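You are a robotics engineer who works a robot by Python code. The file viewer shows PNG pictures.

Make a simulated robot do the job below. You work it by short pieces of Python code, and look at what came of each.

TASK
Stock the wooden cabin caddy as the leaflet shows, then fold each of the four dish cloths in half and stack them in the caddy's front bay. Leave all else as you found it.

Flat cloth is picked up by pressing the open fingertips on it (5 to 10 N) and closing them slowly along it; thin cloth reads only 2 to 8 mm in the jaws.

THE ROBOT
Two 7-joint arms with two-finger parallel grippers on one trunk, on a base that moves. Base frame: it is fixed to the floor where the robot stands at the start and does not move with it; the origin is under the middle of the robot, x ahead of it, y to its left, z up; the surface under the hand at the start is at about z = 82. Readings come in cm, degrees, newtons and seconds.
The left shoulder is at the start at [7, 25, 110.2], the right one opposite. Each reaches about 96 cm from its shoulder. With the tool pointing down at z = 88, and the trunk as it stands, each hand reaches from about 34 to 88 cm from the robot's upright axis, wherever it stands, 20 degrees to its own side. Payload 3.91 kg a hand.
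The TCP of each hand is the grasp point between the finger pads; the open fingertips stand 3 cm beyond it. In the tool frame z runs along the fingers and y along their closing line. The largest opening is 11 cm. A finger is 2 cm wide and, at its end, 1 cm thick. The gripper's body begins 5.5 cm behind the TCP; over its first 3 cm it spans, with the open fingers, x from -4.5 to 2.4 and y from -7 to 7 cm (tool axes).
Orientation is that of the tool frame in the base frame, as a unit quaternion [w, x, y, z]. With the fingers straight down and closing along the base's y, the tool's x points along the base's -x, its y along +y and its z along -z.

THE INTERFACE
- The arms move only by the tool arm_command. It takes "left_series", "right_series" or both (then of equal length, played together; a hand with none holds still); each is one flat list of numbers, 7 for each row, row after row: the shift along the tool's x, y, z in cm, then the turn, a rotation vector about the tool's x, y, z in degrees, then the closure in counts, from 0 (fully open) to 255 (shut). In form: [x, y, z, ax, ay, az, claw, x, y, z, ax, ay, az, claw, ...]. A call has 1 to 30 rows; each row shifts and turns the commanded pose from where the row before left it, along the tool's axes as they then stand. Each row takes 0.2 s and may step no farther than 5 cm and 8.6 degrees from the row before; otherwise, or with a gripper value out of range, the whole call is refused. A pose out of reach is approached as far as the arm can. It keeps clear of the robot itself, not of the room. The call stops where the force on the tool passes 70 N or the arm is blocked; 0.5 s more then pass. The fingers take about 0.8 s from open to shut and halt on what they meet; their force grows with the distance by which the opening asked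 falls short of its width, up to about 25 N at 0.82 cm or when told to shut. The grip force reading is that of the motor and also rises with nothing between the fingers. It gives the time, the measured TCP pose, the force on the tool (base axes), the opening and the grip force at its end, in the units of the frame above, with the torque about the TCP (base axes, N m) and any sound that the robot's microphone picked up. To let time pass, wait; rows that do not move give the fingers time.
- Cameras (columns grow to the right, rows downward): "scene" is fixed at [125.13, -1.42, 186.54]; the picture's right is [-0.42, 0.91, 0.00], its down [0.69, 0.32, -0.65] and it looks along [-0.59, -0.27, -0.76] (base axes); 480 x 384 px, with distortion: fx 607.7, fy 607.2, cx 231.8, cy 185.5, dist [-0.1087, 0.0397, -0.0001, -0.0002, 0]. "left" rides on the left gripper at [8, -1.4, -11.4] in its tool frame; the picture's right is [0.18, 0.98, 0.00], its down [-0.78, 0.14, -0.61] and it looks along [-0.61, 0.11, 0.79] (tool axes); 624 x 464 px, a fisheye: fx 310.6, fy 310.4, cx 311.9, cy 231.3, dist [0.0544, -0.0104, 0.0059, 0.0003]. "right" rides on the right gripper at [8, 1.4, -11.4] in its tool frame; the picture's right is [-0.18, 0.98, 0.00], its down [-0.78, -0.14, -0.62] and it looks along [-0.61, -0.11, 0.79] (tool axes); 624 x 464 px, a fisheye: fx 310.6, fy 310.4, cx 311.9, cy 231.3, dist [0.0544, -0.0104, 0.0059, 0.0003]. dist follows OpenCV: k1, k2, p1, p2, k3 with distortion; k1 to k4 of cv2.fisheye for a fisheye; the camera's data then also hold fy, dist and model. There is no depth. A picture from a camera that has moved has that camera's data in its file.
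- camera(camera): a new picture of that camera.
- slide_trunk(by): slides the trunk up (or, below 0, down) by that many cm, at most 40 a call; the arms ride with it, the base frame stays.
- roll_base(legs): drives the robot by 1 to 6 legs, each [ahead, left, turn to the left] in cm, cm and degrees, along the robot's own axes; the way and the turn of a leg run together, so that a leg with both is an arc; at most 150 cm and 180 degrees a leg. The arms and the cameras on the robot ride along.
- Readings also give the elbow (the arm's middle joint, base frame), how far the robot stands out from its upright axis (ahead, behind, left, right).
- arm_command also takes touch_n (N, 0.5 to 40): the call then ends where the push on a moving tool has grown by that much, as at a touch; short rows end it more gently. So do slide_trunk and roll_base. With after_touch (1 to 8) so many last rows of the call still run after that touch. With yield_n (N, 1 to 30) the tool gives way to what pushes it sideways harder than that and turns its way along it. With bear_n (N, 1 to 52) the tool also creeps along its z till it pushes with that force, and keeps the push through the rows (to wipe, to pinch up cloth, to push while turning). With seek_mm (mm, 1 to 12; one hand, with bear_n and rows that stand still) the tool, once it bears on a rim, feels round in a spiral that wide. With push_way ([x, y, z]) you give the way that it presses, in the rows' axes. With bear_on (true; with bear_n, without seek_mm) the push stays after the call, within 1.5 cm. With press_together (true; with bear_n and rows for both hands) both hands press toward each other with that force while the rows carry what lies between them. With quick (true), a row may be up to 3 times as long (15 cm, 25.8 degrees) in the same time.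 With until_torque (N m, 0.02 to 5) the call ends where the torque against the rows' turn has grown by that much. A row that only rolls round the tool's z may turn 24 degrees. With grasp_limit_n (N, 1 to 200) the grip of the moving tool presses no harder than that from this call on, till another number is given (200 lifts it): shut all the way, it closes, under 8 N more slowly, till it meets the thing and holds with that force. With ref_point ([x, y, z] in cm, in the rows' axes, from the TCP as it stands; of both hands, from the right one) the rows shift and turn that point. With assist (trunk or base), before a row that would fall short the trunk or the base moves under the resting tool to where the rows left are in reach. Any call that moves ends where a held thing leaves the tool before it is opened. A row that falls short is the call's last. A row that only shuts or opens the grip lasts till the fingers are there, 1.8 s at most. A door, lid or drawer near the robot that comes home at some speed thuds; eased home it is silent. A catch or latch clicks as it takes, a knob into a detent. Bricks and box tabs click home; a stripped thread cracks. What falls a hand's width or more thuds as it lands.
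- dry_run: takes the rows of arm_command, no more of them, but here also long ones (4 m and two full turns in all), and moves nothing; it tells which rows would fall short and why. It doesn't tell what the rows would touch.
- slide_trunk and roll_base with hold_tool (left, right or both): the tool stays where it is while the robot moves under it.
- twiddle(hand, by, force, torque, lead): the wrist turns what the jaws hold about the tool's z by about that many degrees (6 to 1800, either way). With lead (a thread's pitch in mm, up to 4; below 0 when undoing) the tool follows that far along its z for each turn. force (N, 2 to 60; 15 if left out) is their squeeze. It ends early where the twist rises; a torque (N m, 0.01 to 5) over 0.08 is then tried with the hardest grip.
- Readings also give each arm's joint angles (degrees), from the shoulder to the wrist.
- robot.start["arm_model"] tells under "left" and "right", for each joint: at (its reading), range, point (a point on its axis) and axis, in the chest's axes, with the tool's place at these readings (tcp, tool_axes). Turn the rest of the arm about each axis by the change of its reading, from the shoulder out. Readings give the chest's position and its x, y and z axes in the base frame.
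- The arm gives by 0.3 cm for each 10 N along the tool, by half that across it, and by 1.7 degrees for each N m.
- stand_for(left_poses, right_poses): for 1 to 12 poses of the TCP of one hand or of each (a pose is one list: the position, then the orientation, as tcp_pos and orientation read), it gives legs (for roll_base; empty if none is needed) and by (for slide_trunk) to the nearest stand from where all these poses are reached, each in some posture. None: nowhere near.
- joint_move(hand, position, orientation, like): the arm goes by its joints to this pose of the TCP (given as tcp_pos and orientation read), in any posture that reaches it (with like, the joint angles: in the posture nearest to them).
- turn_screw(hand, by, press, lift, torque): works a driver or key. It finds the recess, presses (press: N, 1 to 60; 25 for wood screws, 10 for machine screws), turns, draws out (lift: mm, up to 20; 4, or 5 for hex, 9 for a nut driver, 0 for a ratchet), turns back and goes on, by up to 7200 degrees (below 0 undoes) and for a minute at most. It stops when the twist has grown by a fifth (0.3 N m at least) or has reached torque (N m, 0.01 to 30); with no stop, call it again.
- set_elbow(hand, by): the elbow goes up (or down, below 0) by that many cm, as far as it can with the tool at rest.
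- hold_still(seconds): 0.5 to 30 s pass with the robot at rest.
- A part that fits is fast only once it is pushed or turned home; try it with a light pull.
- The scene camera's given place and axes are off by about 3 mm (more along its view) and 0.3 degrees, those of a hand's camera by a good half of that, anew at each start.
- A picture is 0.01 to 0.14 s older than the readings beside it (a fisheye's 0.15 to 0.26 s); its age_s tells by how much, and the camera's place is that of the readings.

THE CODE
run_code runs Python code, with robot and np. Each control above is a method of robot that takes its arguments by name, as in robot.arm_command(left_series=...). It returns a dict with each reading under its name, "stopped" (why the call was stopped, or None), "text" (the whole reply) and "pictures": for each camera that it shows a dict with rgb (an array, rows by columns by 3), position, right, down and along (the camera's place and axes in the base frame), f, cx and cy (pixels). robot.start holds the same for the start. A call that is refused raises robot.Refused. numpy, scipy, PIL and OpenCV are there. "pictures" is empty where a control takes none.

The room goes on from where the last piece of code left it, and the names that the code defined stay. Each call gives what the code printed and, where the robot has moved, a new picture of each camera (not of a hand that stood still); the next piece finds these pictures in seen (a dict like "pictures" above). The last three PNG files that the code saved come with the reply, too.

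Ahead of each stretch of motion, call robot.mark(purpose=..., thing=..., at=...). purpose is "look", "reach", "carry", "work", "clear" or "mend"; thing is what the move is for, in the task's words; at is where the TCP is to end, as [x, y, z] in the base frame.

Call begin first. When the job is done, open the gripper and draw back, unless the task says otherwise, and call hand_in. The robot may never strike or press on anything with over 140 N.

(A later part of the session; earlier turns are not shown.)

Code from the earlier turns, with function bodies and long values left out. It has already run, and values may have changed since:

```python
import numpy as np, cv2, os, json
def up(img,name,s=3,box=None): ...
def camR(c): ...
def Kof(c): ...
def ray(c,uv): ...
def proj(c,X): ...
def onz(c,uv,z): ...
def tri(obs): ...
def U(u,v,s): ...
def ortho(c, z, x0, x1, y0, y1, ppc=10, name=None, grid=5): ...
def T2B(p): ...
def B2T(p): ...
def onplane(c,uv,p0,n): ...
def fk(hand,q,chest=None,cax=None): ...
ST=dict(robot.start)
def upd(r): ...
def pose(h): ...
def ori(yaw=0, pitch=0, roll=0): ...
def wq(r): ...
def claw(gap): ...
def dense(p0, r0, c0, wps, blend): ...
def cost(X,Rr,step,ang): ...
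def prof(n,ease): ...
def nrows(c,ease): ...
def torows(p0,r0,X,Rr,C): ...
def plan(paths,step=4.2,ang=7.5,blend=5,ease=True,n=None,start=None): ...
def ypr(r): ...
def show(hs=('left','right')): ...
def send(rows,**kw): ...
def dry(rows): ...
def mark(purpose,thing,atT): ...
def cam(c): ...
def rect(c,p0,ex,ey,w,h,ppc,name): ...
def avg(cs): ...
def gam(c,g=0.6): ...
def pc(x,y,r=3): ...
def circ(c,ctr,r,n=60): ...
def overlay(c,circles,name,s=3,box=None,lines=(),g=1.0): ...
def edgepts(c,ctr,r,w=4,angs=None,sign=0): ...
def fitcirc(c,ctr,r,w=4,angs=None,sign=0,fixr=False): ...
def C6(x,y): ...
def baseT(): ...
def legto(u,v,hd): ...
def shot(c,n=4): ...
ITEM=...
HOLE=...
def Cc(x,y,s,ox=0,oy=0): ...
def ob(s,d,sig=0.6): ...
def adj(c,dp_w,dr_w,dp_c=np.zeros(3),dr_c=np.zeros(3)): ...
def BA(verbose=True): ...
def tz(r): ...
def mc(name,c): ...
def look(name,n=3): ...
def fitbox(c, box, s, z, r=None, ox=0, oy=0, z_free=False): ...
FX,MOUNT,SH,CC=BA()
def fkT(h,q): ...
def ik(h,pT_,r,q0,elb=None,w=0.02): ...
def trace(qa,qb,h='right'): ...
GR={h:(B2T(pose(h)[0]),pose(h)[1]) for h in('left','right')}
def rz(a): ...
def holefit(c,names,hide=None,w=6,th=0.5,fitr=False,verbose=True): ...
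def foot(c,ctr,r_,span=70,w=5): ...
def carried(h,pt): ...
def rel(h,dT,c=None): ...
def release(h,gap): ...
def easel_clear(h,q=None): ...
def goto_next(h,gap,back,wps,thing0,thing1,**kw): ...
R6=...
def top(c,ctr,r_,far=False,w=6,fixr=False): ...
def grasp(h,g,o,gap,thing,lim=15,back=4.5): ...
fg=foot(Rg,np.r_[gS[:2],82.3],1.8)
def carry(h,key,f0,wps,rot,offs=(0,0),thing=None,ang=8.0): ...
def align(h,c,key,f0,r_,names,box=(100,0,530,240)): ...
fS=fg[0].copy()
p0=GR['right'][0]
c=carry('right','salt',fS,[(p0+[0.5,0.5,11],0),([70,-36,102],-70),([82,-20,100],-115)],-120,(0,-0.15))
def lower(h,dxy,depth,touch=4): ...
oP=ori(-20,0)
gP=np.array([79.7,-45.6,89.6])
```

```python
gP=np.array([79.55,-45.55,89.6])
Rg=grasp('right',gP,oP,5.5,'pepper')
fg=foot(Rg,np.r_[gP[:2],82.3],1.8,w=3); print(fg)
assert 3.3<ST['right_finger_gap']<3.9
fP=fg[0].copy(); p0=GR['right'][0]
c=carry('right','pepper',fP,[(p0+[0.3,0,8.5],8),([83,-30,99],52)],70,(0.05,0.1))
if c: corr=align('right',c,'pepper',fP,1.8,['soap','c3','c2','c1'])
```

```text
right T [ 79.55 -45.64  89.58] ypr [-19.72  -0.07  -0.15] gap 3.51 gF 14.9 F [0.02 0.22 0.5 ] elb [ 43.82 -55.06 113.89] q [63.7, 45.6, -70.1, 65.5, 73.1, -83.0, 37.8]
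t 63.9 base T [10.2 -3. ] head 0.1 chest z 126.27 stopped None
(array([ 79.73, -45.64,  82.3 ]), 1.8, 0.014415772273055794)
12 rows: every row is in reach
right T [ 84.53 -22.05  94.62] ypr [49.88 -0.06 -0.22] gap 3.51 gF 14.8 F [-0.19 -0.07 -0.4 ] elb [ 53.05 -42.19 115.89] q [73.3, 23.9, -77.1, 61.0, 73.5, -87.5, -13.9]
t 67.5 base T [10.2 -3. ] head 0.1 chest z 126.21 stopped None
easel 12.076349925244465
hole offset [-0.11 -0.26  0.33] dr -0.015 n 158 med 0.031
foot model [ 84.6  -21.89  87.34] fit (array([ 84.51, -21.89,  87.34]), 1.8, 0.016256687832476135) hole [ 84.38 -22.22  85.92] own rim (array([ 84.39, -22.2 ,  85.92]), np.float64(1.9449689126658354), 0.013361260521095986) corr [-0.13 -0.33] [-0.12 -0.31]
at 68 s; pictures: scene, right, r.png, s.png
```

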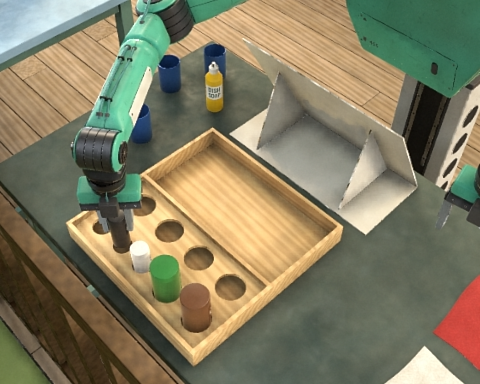

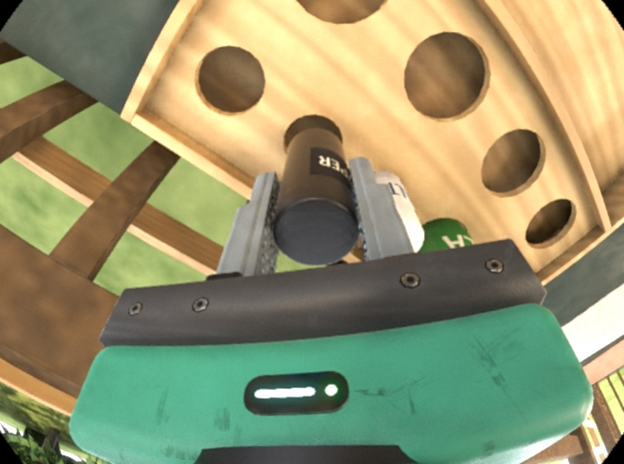

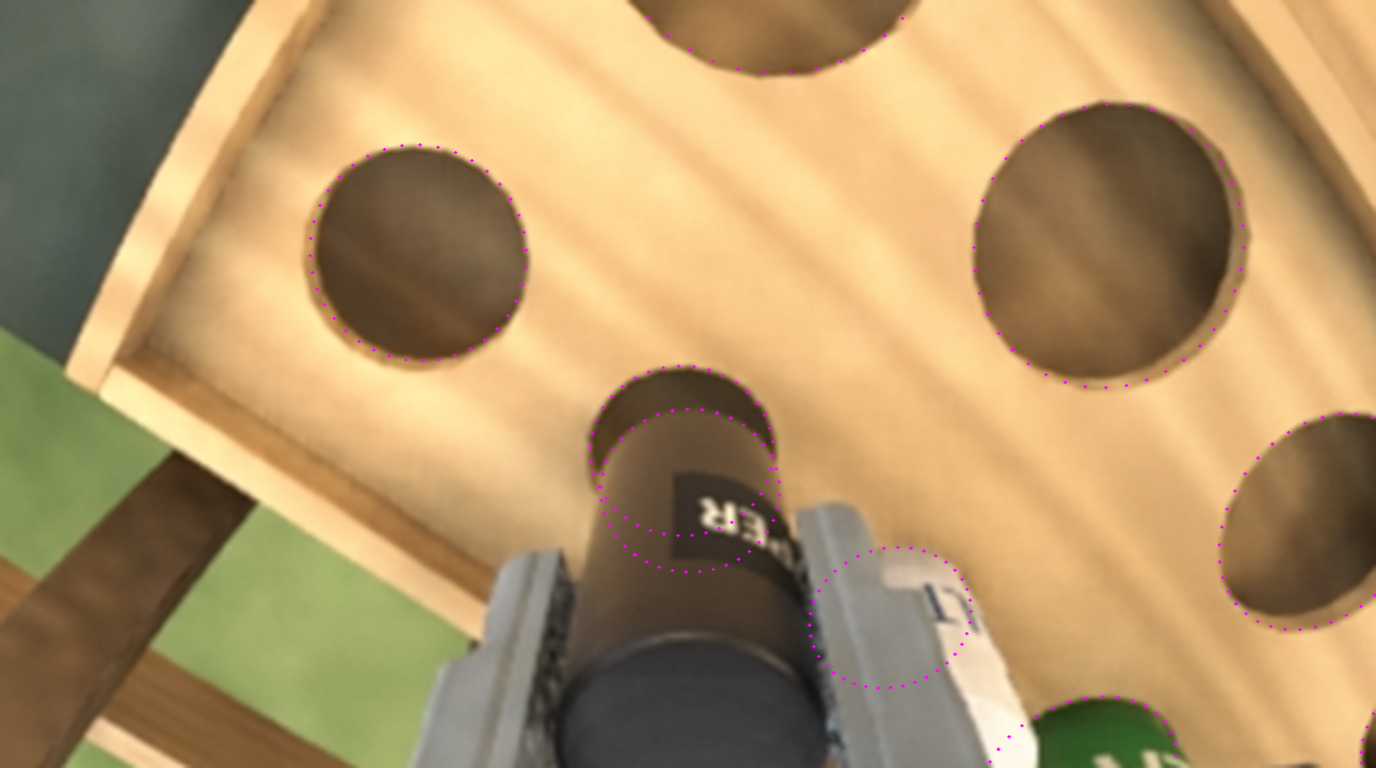

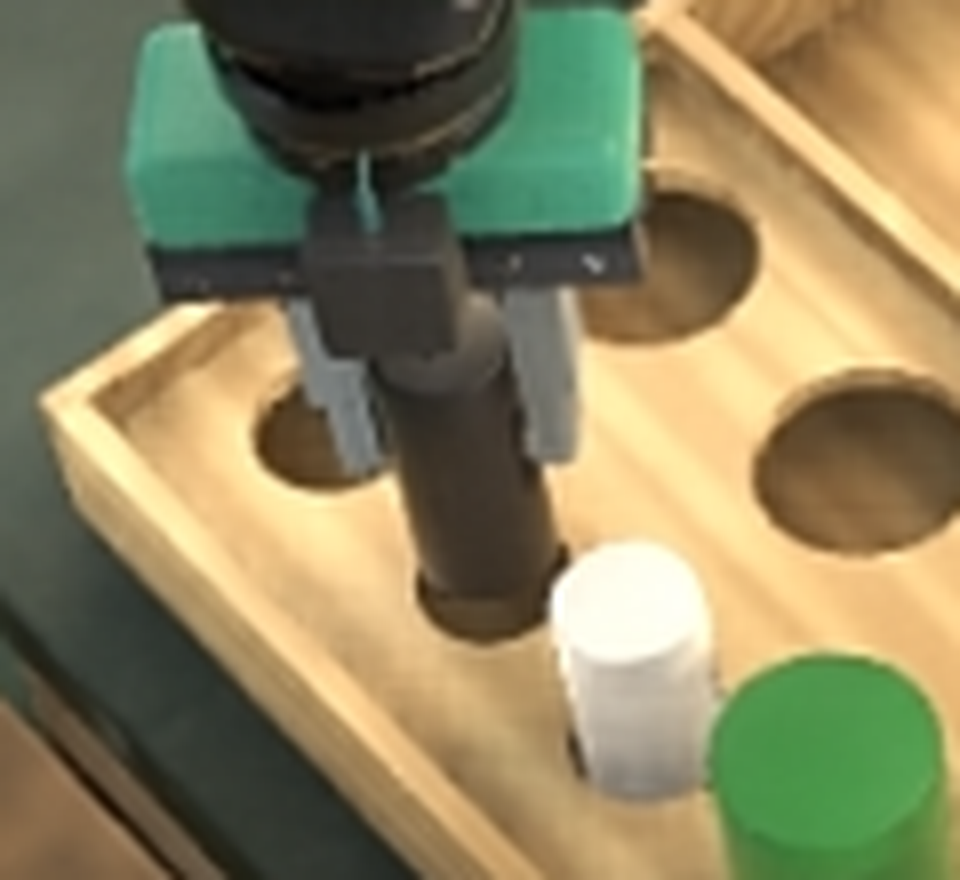

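```python
mark('carry','pepper',[84.45,-22.3,90.4])
r=lower('right',[-0.09,-0.28],4.8); show(['right']); print('foot',carried('right',fP),'easel',easel_clear('right'))
# soap: profile from the earlier side view
overlay(R6,[([40.3,-42.6,z],r_) for z,r_ in ((82.3,2.0),(92.3,2.0),(93.6,1.1),(95.2,1.1),(96.6,0.4))],'r.png',7,(470,105,624,255))
overlay(CC['S'],[([40.42,-42.25,z],r_) for z,r_ in ((82.3,2.0),(92.3,2.0),(93.6,1.1),(95.2,1.1),(96.6,0.4))],'s.png',12,(190,50,240,120))
```

```text
STOP: stopped in row 12 (right hand): the force on the tool changed by as much as was asked; the commanded pose now lies on the row's line, as far along as the tool got
right T [ 84.5  -22.26  90.4 ] ypr [49.88 -0.17 -0.19] gap 3.51 gF 14.7 F [-0.11 -0.26  0.  ] elb [ 52.67 -41.49 113.91] q [70.2, 22.8, -77.3, 58.2, 71.8, -84.2, -15.4]
t 70.4 base T [10.2 -3. ] head 0.1 chest z 126.2 stopped stopped in row 12 (right hand): the force on the tool changed by as much as was asked; the commanded pose now lies on the row's line, as far along as the tool got
foot [ 84.55 -22.11  83.12] easel 10.558487447493254
at 70 s; pictures: scene, right, r.png, s.png
```

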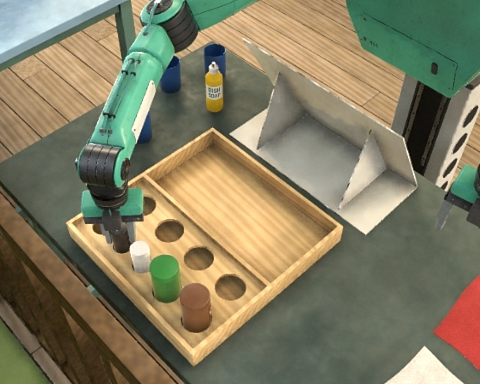

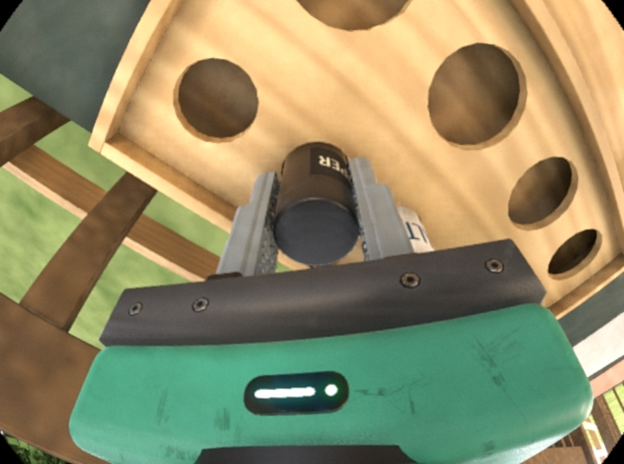

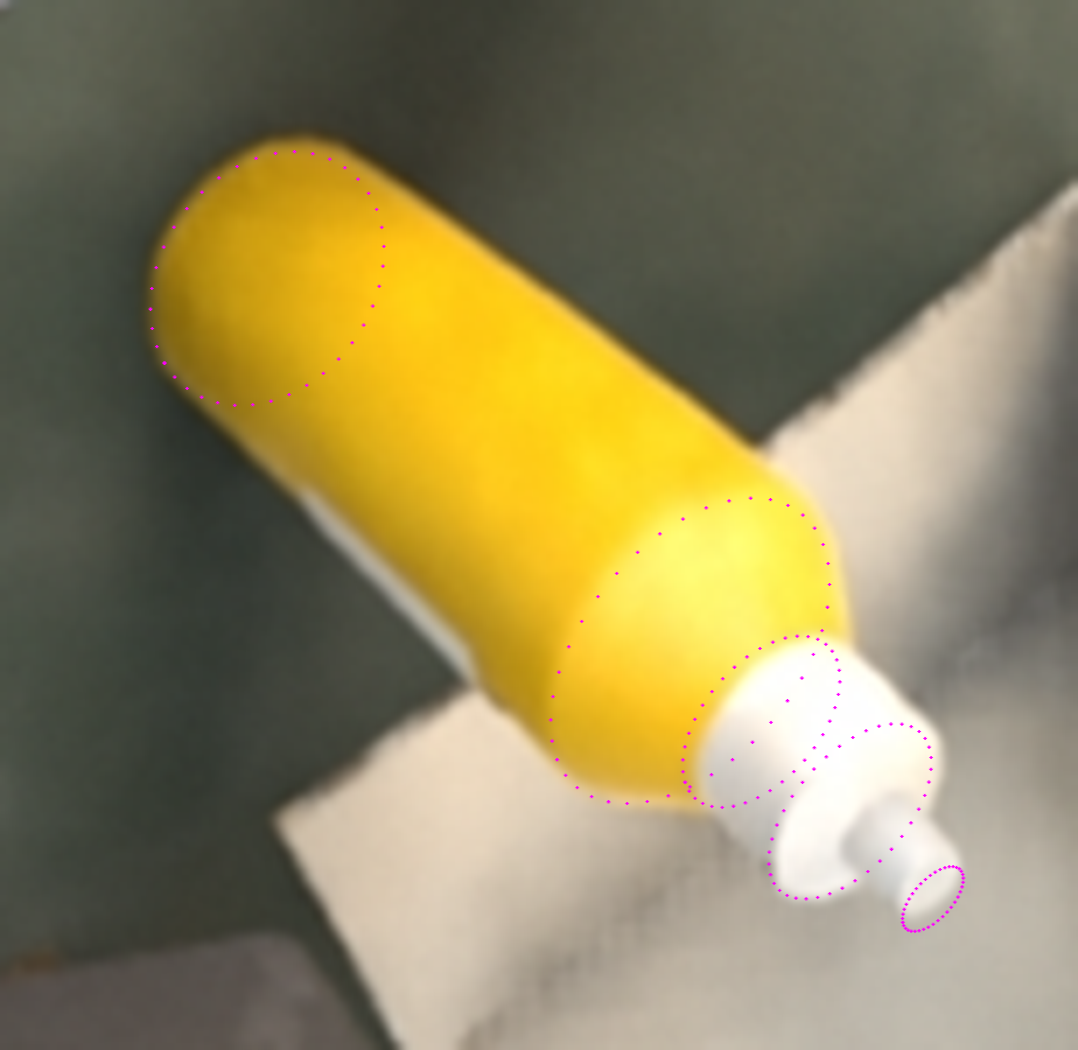

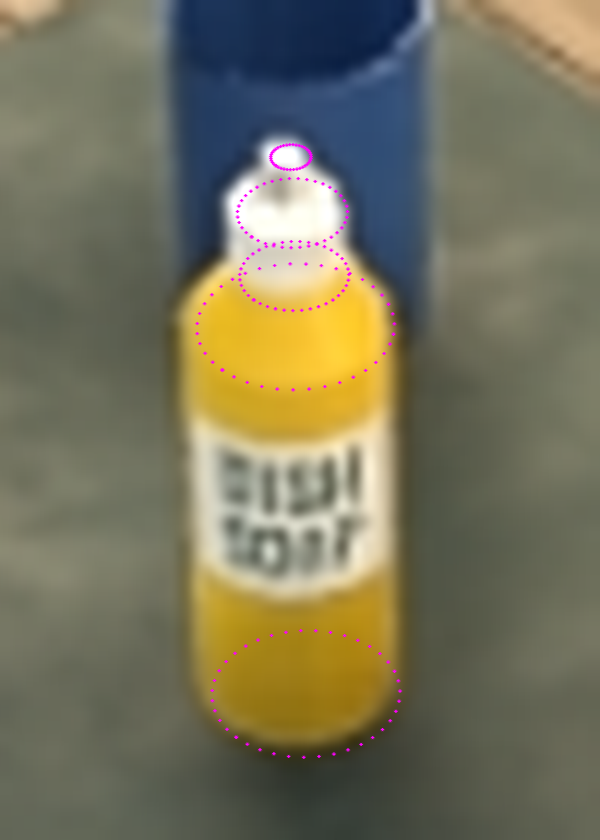

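```python
oD=ori(0,0); gD=np.array([40.3,-42.45,92.0])
if goto_next('right',4.9,9,[([62,-42,104],ori(15,0),claw(6.5)),([47,-44,103],ori(0,0)),(gD+[0,-0.3,9.3],oD)],'pepper','soap'):
    R8=look('right')
    f=foot(R8,[40.3,-42.45,82.3],2.1); print(f)
    overlay(R8,[(np.r_[f[0][:2],z],r_) for z,r_ in ((82.3,2.1),(92.3,2.1),(93.6,1.1),(95.2,1.1),(96.6,0.4))],'r.png',2.3)
```

```text
17 rows: every row is in reach
right T [ 40.38 -42.94 101.25] ypr [ 0.3  -0.15  0.2 ] gap 6.53 gF 0.0 F [-0.3  -0.33 -0.2 ] elb [ 14.16 -67.83 129.2 ] q [54.8, 98.7, -70.8, 143.2, 80.5, -76.5, 46.5]
t 75.2 base T [10.2 -3. ] head 0.1 chest z 126.25 stopped None
easel 10.134571872480475
(array([ 40.53, -42.54,  82.3 ]), 2.1, 0.0030981649968375713)
at 75 s; pictures: scene, right, r.png
```

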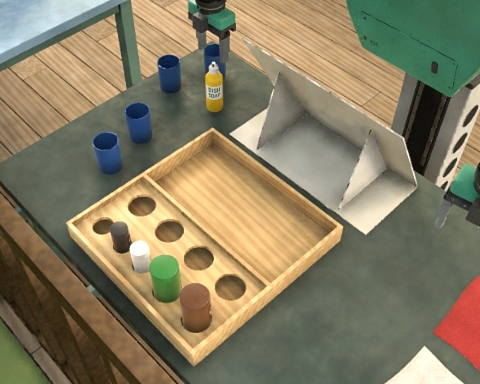

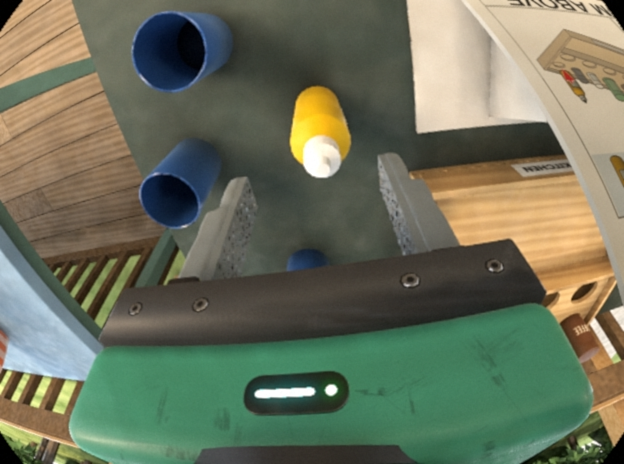

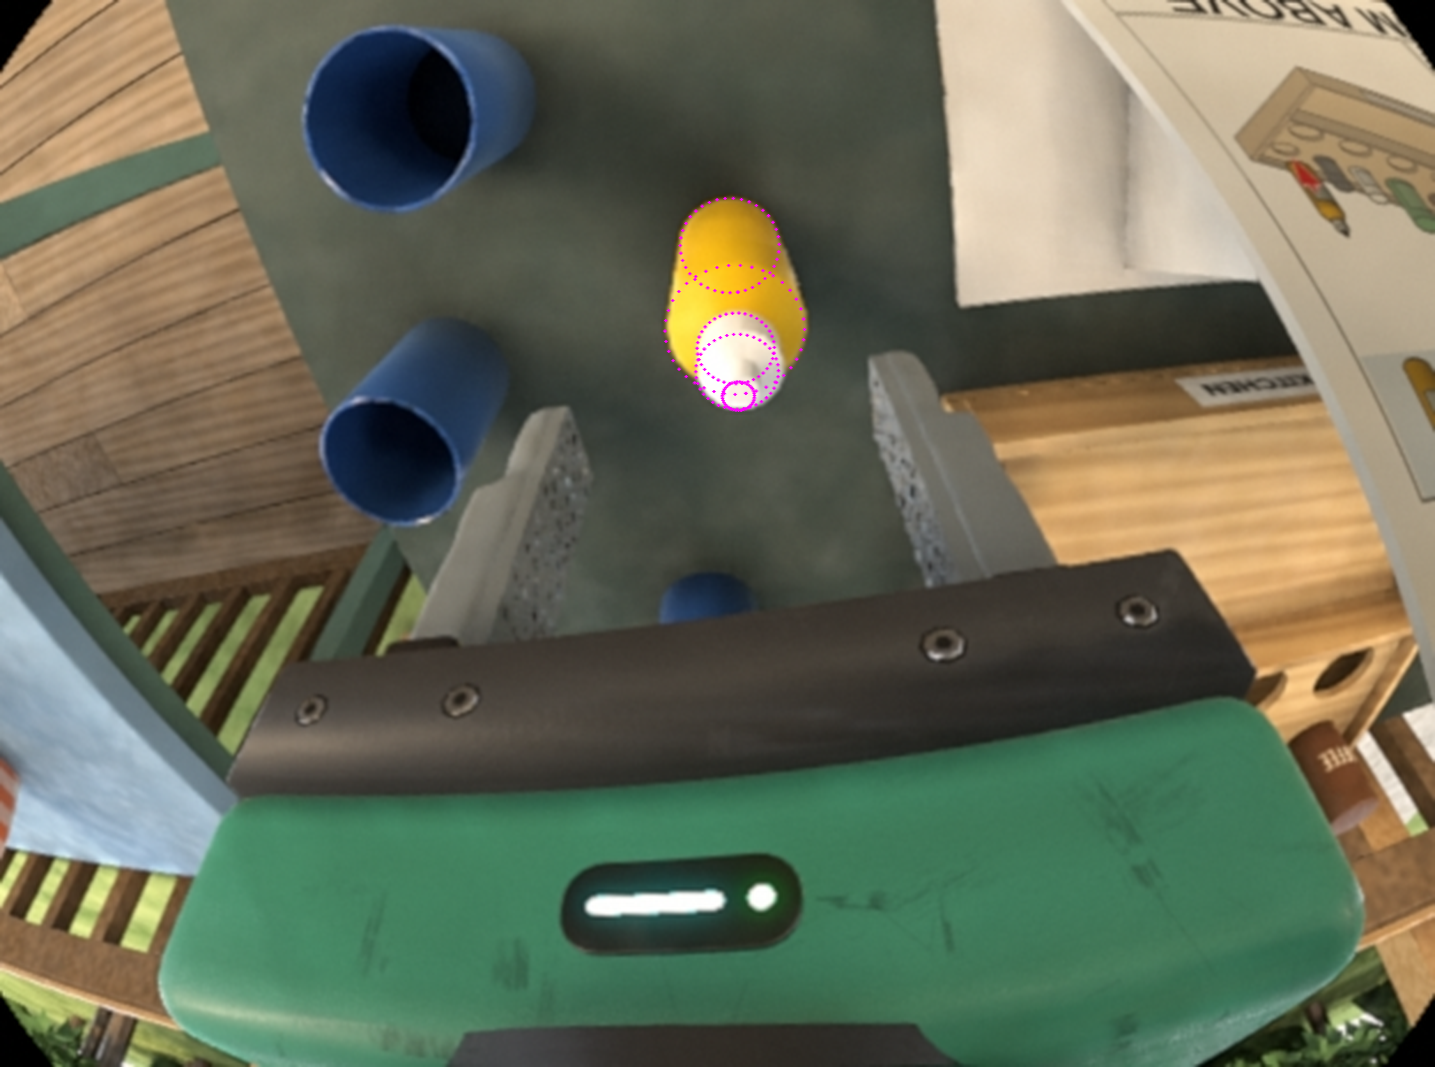

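```python
print('cupA',fitbox(R8,(320,468,397,526),2.3,90.92),'cupD',fitbox(R8,(303,476,25,212),2.3,90.92))
gD=np.array([40.5,-42.52,92.1])
Rg=grasp('right',gD,oD,6.2,'dish soap',lim=13)
fg=foot(Rg,np.r_[gD[:2],82.3],2.1,w=4); print(fg)
assert 3.7<ST['right_finger_gap']<4.5
fD=fg[0].copy(); p0=GR['right'][0]
c=carry('right','soap',fD,[(p0+[2,-0.8,10.5],5),([62,-37,104],62),([80,-30,102.5],120)],130,(0.05,0.0),thing='dish soap')
if c: corr=align('right',c,'soap',fD,2.1,['c4','c3','c2'])
```

```text
cupA (array([ 43.66, -56.13,   2.98]), array([ 0.7, -0.7, -0.7,  0.8])) cupD (array([ 32.  , -51.55,   2.87]), array([-0.2,  0.1,  0.1, -0.1]))
right T [ 40.46 -42.54  92.09] ypr [-0.18 -0.32 -0.18] gap 4.13 gF 11.8 F [ 0.26 -0.65 -0.3 ] elb [ 17.98 -68.05 126.09] q [45.5, 91.8, -78.7, 138.3, 64.7, -67.9, 52.1]
t 77.9 base T [10.2 -3. ] head 0.1 chest z 126.25 stopped None
(array([ 40.53, -42.53,  82.3 ]), 2.1, 0.0004966660050649274)
21 rows: every row is in reach
right T [ 84.5  -28.81  97.43] ypr [129.89  -0.65  -0.47] gap 4.11 gF 12.0 F [-0.04  0.09 -1.7 ] elb [ 51.31 -46.76 117.19] q [74.5, 30.9, -75.3, 64.2, 74.7, -89.3, -98.0]
t 83.3 base T [10.2 -3. ] head 0.1 chest z 126.11 stopped None
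easel 14.229464818541693
hole offset [ 0.28 -0.42  0.33] dr 0.0 n 51 med 0.021
foot model [ 84.51 -28.77  87.64] fit (array([ 84.45, -28.9 ,  87.64]), 2.1, 0.01643902142047482) hole [ 84.71 -29.23  85.92] own rim (array([ 84.73, -29.22,  85.92]), np.float64(2.23042975581341), 0.002094345446234769) corr [ 0.26 -0.34] [ 0.27 -0.33]
at 83 s; pictures: scene, right, r.png, s.png
```

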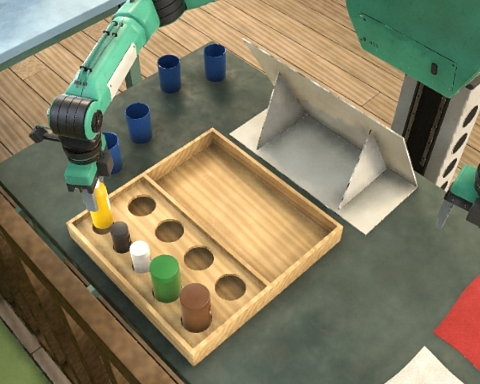

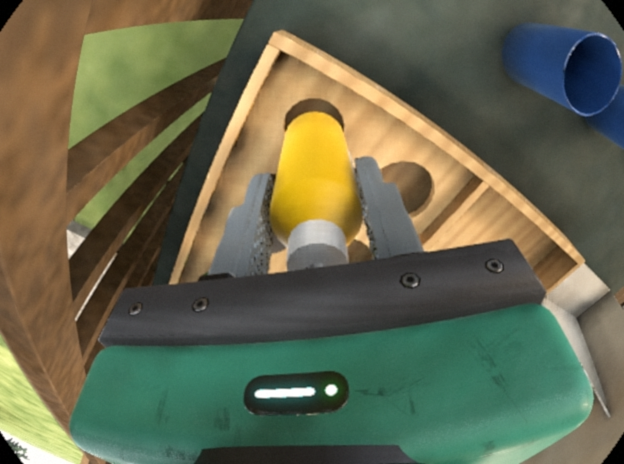

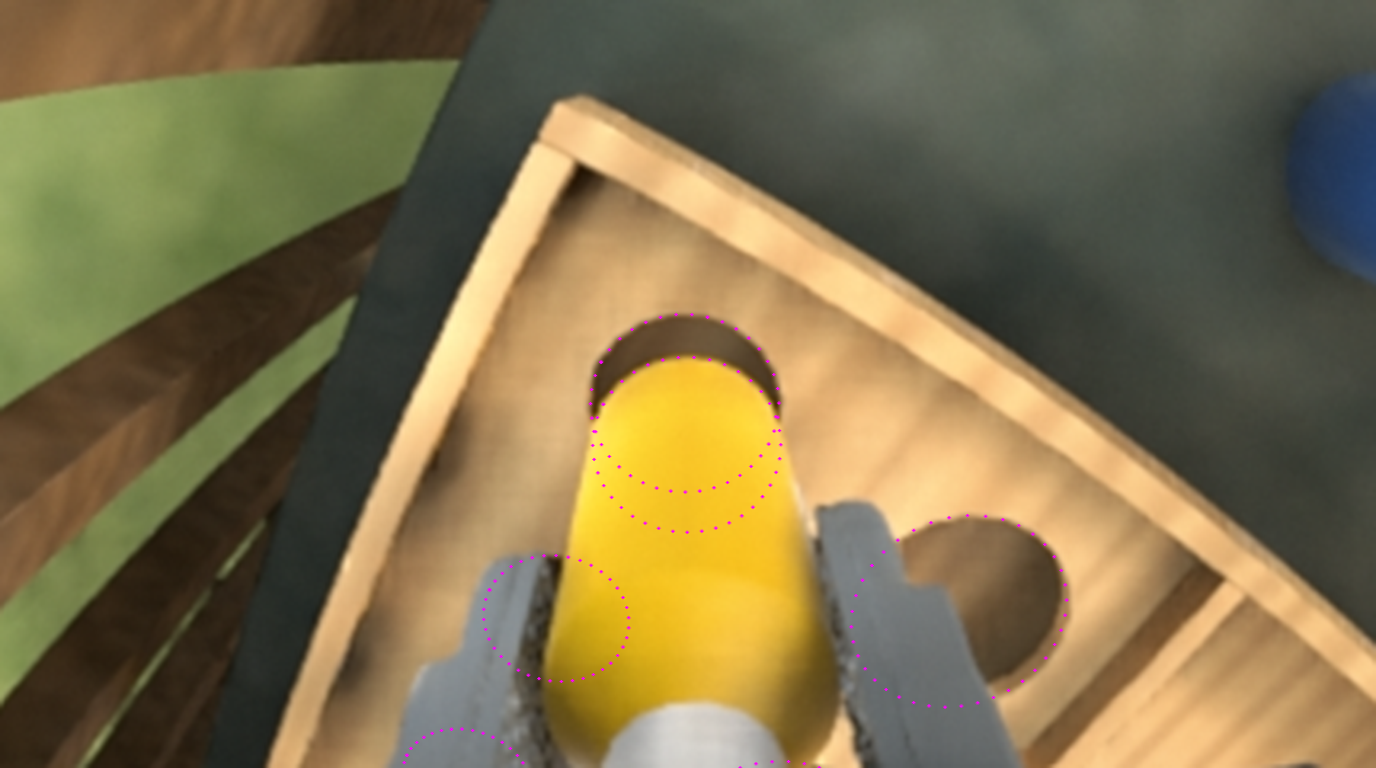

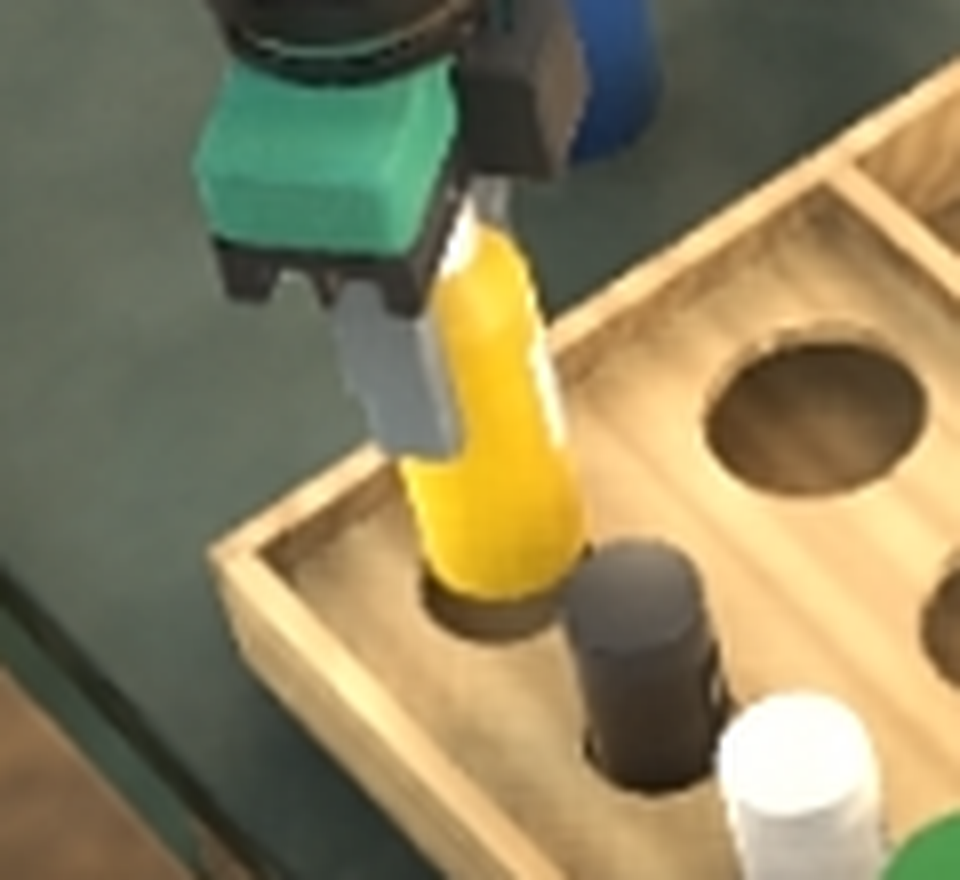

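```python
mark('carry','dish soap',[84.73,-29.1,92.9])
r=lower('right',[0.23,-0.30],5.1); show(['right']); print('foot',carried('right',fD),'easel',easel_clear('right'))
```

```text
STOP: stopped in row 13 (right hand): the force on the tool changed by as much as was asked; the commanded pose now lies on the row's line, as far along as the tool got
right T [ 84.76 -29.05  93.16] ypr [129.89  -0.46  -0.34] gap 4.11 gF 12.6 F [-0.15  0.37 -0.3 ] elb [ 51.27 -45.88 115.6 ] q [72.0, 29.6, -76.8, 60.7, 73.9, -85.2, -99.8]
t 86.4 base T [10.2 -3. ] head 0.1 chest z 126.21 stopped stopped in row 13 (right hand): the force on the tool changed by as much as was asked; the commanded pose now lies on the row's line, as far along as the tool got
foot [ 84.74 -29.    83.37] easel 13.119141436296516
at 86 s; pictures: scene, right
```

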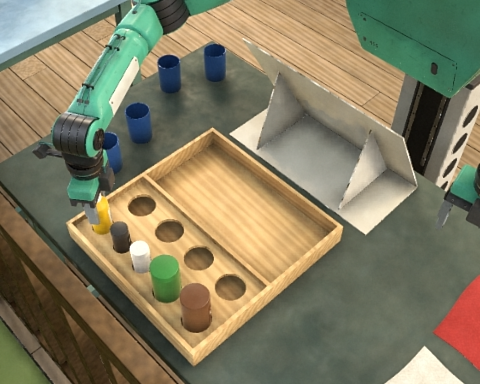

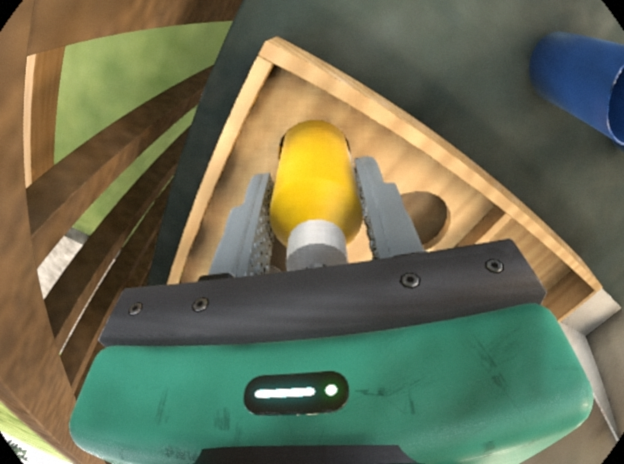

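```python
oK=ori(40,0)
def cupfit(c,xy):
    t=top(c,[xy[0],xy[1],90.92],2.85,far=True,w=5); f=foot(c,np.r_[t[0][:2],82.3],2.85,w=4); t2=top(c,t[0],t[1],w=2.5); print(t,f,t2)
    overlay(c,[(t[0],t[1]),(f[0],2.85)],'r.png',3.2,(170,30,470,300),g=0.7); return t,f
gK=np.array([71.75,-44.0,89.7])
if goto_next('right',5.8,10,[(gK+[2,2.5,11.5],ori(55,0),claw(8)),(gK+[0,0,8],oK)],'dish soap','cup',ang=8.2):
    R9=look('right'); t,f=cupfit(R9,gK)
```

```text
16 rows: every row is in reach
right T [ 71.7  -43.99  97.64] ypr [40.14 -0.04 -0.23] gap 8.01 gF 0.0 F [-0.04  0.09  0.  ] elb [ 38.32 -60.69 117.11] q [64.7, 57.7, -67.8, 90.0, 76.5, -90.2, -10.2]
t 90.8 base T [10.2 -3. ] head 0.1 chest z 126.21 stopped None
easel 22.198450569824946
(array([ 71.61, -44.21,  90.92]), np.float64(2.8320018766618262), 0.01770870341990971) (array([ 71.83, -44.26,  82.3 ]), 2.85, 0.0014012748871414793) (array([ 71.71, -44.25,  90.92]), np.float64(2.7386124348491996), 0.013195300780247887)
at 91 s; pictures: scene, right, r.png
```

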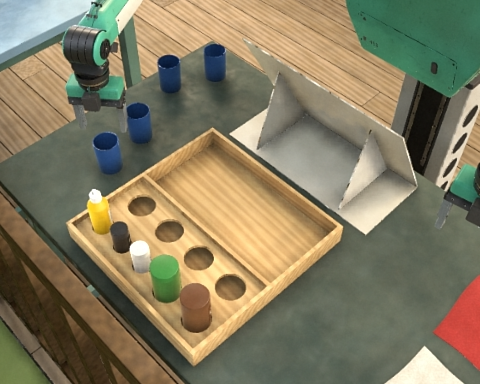

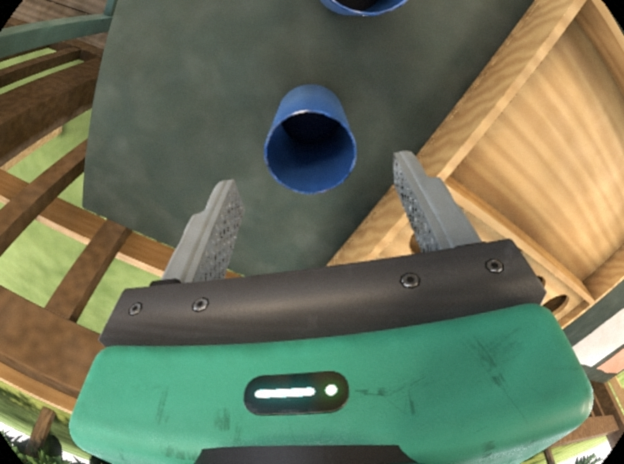

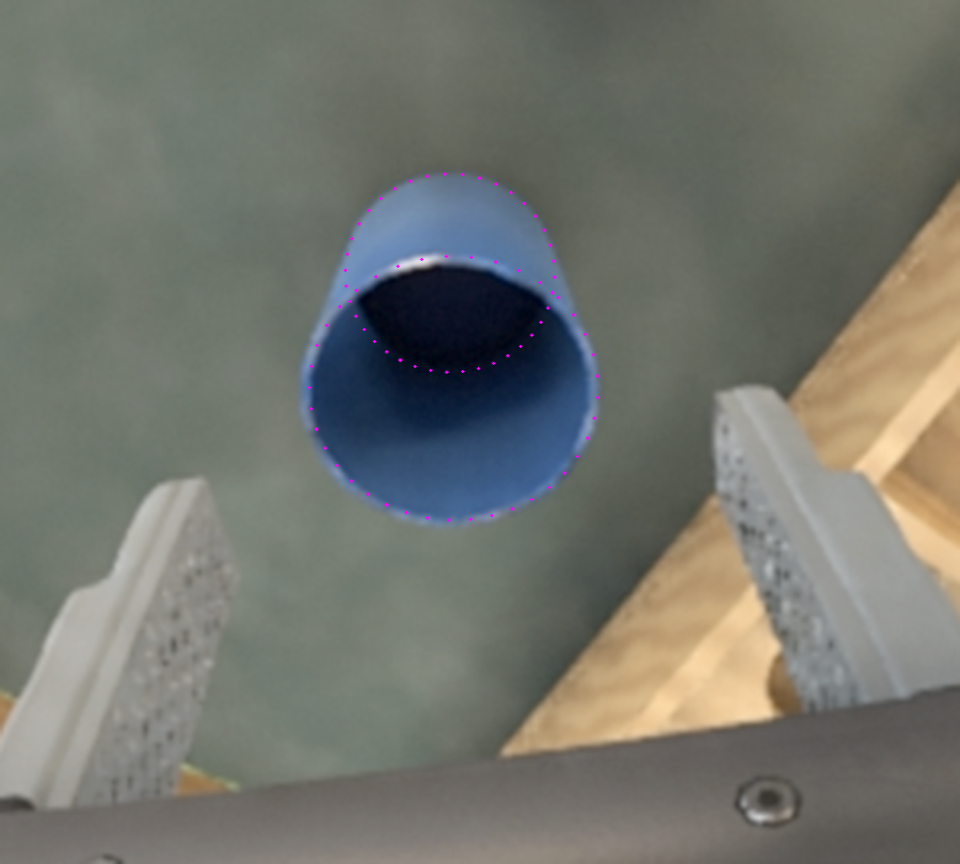

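```python
def cup_pick(xy,key,via,names,offs=(-0.08,-0.22)):
    g=np.array([xy[0],xy[1],89.7])
    Rg=grasp('right',g,oK,7.6,'cup',lim=13)
    fg=foot(Rg,np.r_[g[:2],82.3],2.85,w=4); print(fg)
    assert 5.3<ST['right_finger_gap']<6.0
    f0=fg[0].copy(); p0=GR['right'][0]
    c=carry('right',key,f0,[(p0+np.array(via[0]),0)]+[(np.array(w),0) for w in via[1:]],0,offs,thing='cup')
    corr=align('right',c,key,f0,2.85,names) if c else None
    return f0,corr
fK,corr=cup_pick([71.75,-44.23],'c1',[[0,0.5,9.5],[73,-10,99]],['c2'])
```

```text
right T [ 71.78 -44.23  89.75] ypr [39.8  -0.21  0.15] gap 5.75 gF 12.2 F [-0.21 -0.83  0.1 ] elb [ 38.26 -59.75 114.08] q [58.4, 55.3, -69.2, 85.2, 73.1, -82.9, -11.9]
t 93.2 base T [10.2 -3. ] head 0.1 chest z 126.21 stopped None
(array([ 71.85, -44.15,  82.3 ]), 2.85, 0.014446926864069898)
15 rows: every row is in reach
right T [74.94 -0.18 94.81] ypr [39.8   0.23 -0.04] gap 5.75 gF 11.8 F [-0.5  -0.09 -0.5 ] elb [ 54.45 -31.54 112.5 ] q [69.0, 8.2, -75.3, 71.5, 66.4, -93.4, 20.3]
t 97.4 base T [10.2 -3. ] head 0.1 chest z 126.27 stopped None
easel 8.783324777622578
hole offset [ 0.05 -0.18  0.35] dr 0.024 n 55 med 0.016
foot model [75.06 -0.08 87.36] fit (array([75.02, -0.13, 87.36]), 2.85, 0.015242193897473832) hole [75.3  -0.06 85.94] own rim (array([75.34, -0.09, 85.94]), np.float64(3.0240036803107437), 0.032165105643764846) corr [0.28 0.07] [0.32 0.04]
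at 97 s; pictures: scene, right, r.png, s.png
```

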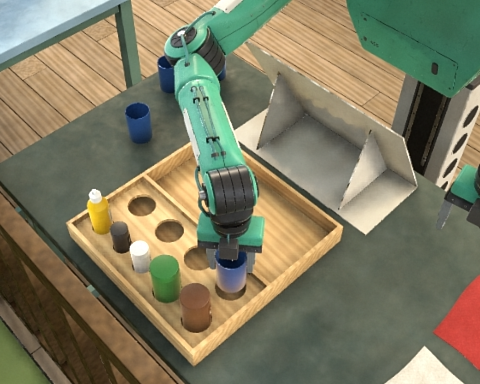

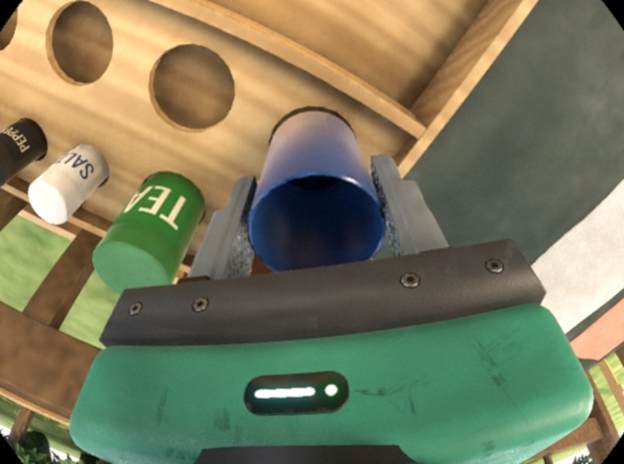

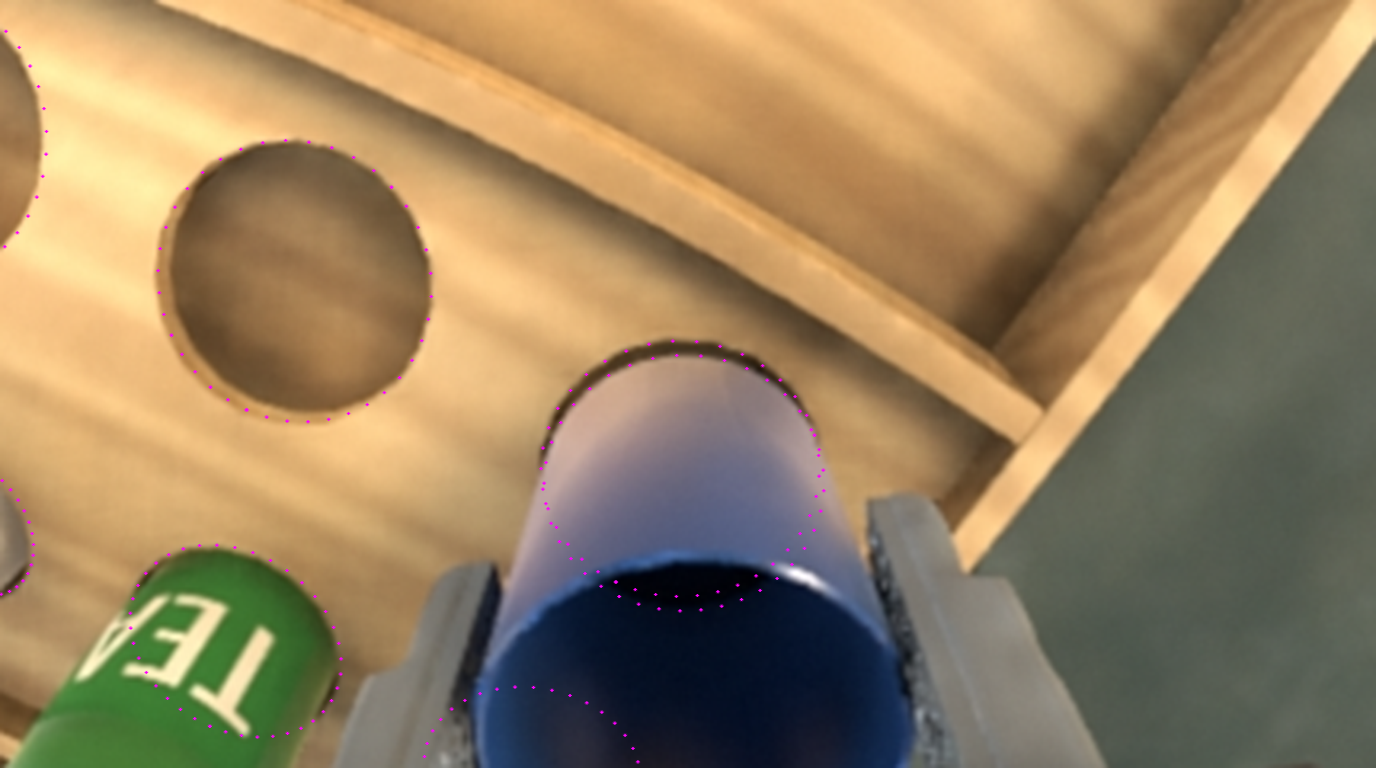

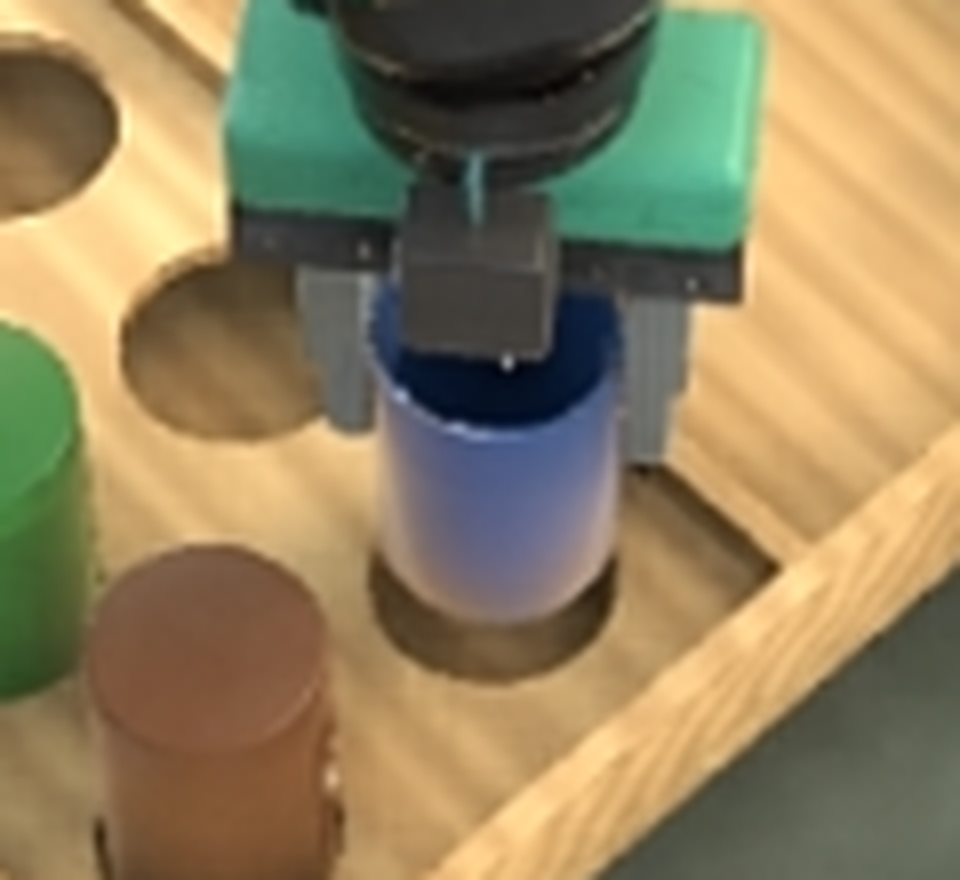

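```python
mark('carry','cup',[75.24,-0.12,90.6])
r=lower('right',[0.31,0.07],4.8); show(['right']); print('foot',carried('right',fK),'easel',easel_clear('right'))
```

```text
STOP: stopped in row 13 (right hand): the force on the tool changed by as much as was asked; the commanded pose now lies on the row's line, as far along as the tool got
right T [75.38 -0.11 90.53] ypr [39.8   0.23 -0.04] gap 5.75 gF 11.8 F [-0.02 -0.22  0.  ] elb [ 53.98 -30.87 110.91] q [66.8, 7.1, -77.4, 67.6, 65.0, -89.2, 18.5]
t 100.5 base T [10.2 -3. ] head 0.1 chest z 126.26 stopped stopped in row 13 (right hand): the force on the tool changed by as much as was asked; the commanded pose now lies on the row's line, as far along as the tool got
foot [75.5  -0.01 83.08] easel 7.655933764925584
at 100 s; pictures: scene, right
```

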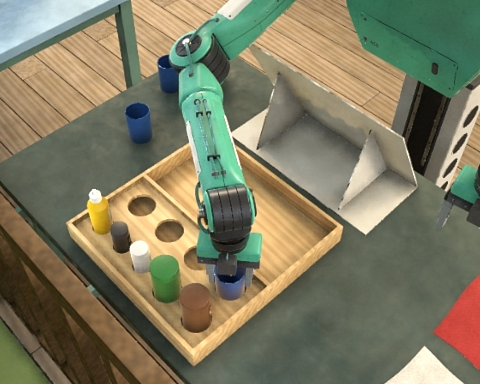

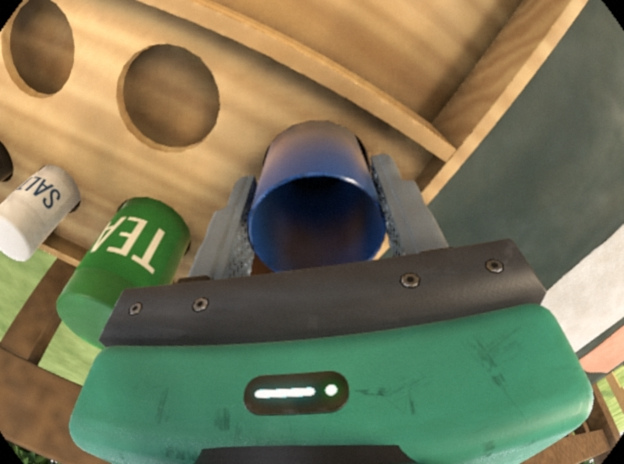

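```python
def next_cup(xy,via):
    g=np.array([xy[0],xy[1],89.7])
    if not goto_next('right',7.0,9,[(np.array(via),oK,claw(8)),(g+[0,0,8],oK)],'cup','cup'): return None
    c=look('right'); t,f=cupfit(c,g); m=t[0][:2]*0.4+f[0][:2]*0.6
    assert np.linalg.norm(m-g[:2])<0.7 and np.linalg.norm(t[0][:2]-f[0][:2])<0.45,(m,g)
    return m
m=next_cup([60.55,-47.2],[63,-41,100.5])
fK,corr=cup_pick(m,'c2',[[0.5,0.8,9.5],[72,-16,99]],['c3','c4'],offs=(0.08,-0.2))
```

```text
17 rows: every row is in reach
right T [ 60.58 -47.2   97.72] ypr [40.26 -0.02 -0.11] gap 7.85 gF 0.1 F [-0.08 -0.35  0.  ] elb [ 28.42 -65.87 120.09] q [57.0, 73.9, -65.7, 108.7, 79.2, -85.5, -6.8]
t 105.1 base T [10.2 -3. ] head 0.1 chest z 126.33 stopped None
easel 24.334597213199558
(array([ 60.44, -47.11,  90.92]), np.float64(2.8213756591202026), 0.025952317933258584) (array([ 60.61, -47.2 ,  82.3 ]), 2.85, 0.0009069019986687188) (array([ 60.52, -47.13,  90.92]), np.float64(2.8029728439534223), 0.021531112423968546)
right T [ 60.52 -47.07  89.64] ypr [39.8  -0.32  0.17] gap 5.75 gF 11.9 F [-0.28 -0.11  0.2 ] elb [ 29.21 -65.13 117.4 ] q [50.4, 70.8, -68.5, 104.4, 73.9, -77.6, -6.7]
t 107.6 base T [10.2 -3. ] head 0.1 chest z 126.33 stopped None
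(array([ 60.45, -47.06,  82.3 ]), 2.85, 0.0008113866111987278)
14 rows: every row is in reach
right T [75.32 -9.46 94.84] ypr [39.69 -0.21  0.15] gap 5.72 gF 12.1 F [-0.34 -0.24 -0.7 ] elb [ 52.86 -39.25 112.4 ] q [67.9, 19.4, -74.0, 79.1, 68.0, -93.7, 16.5]
t 111.5 base T [10.2 -3. ] head 0.1 chest z 126.33 stopped None
easel 9.043339277465586
hole offset [-0.03 -0.27  0.41] dr 0.014 n 85 med 0.018
foot model [75.26 -9.44 87.5 ] fit (array([75.2 , -9.46, 87.5 ]), 2.85, 0.0029145169638389312) hole [75.18 -9.37 86.  ] own rim (array([75.16, -9.37, 86.  ]), np.float64(3.014222268083418), 0.016670163235477986) corr [-0.02  0.08] [-0.04  0.09]
at 112 s; pictures: scene, right, r.png, s.png
```

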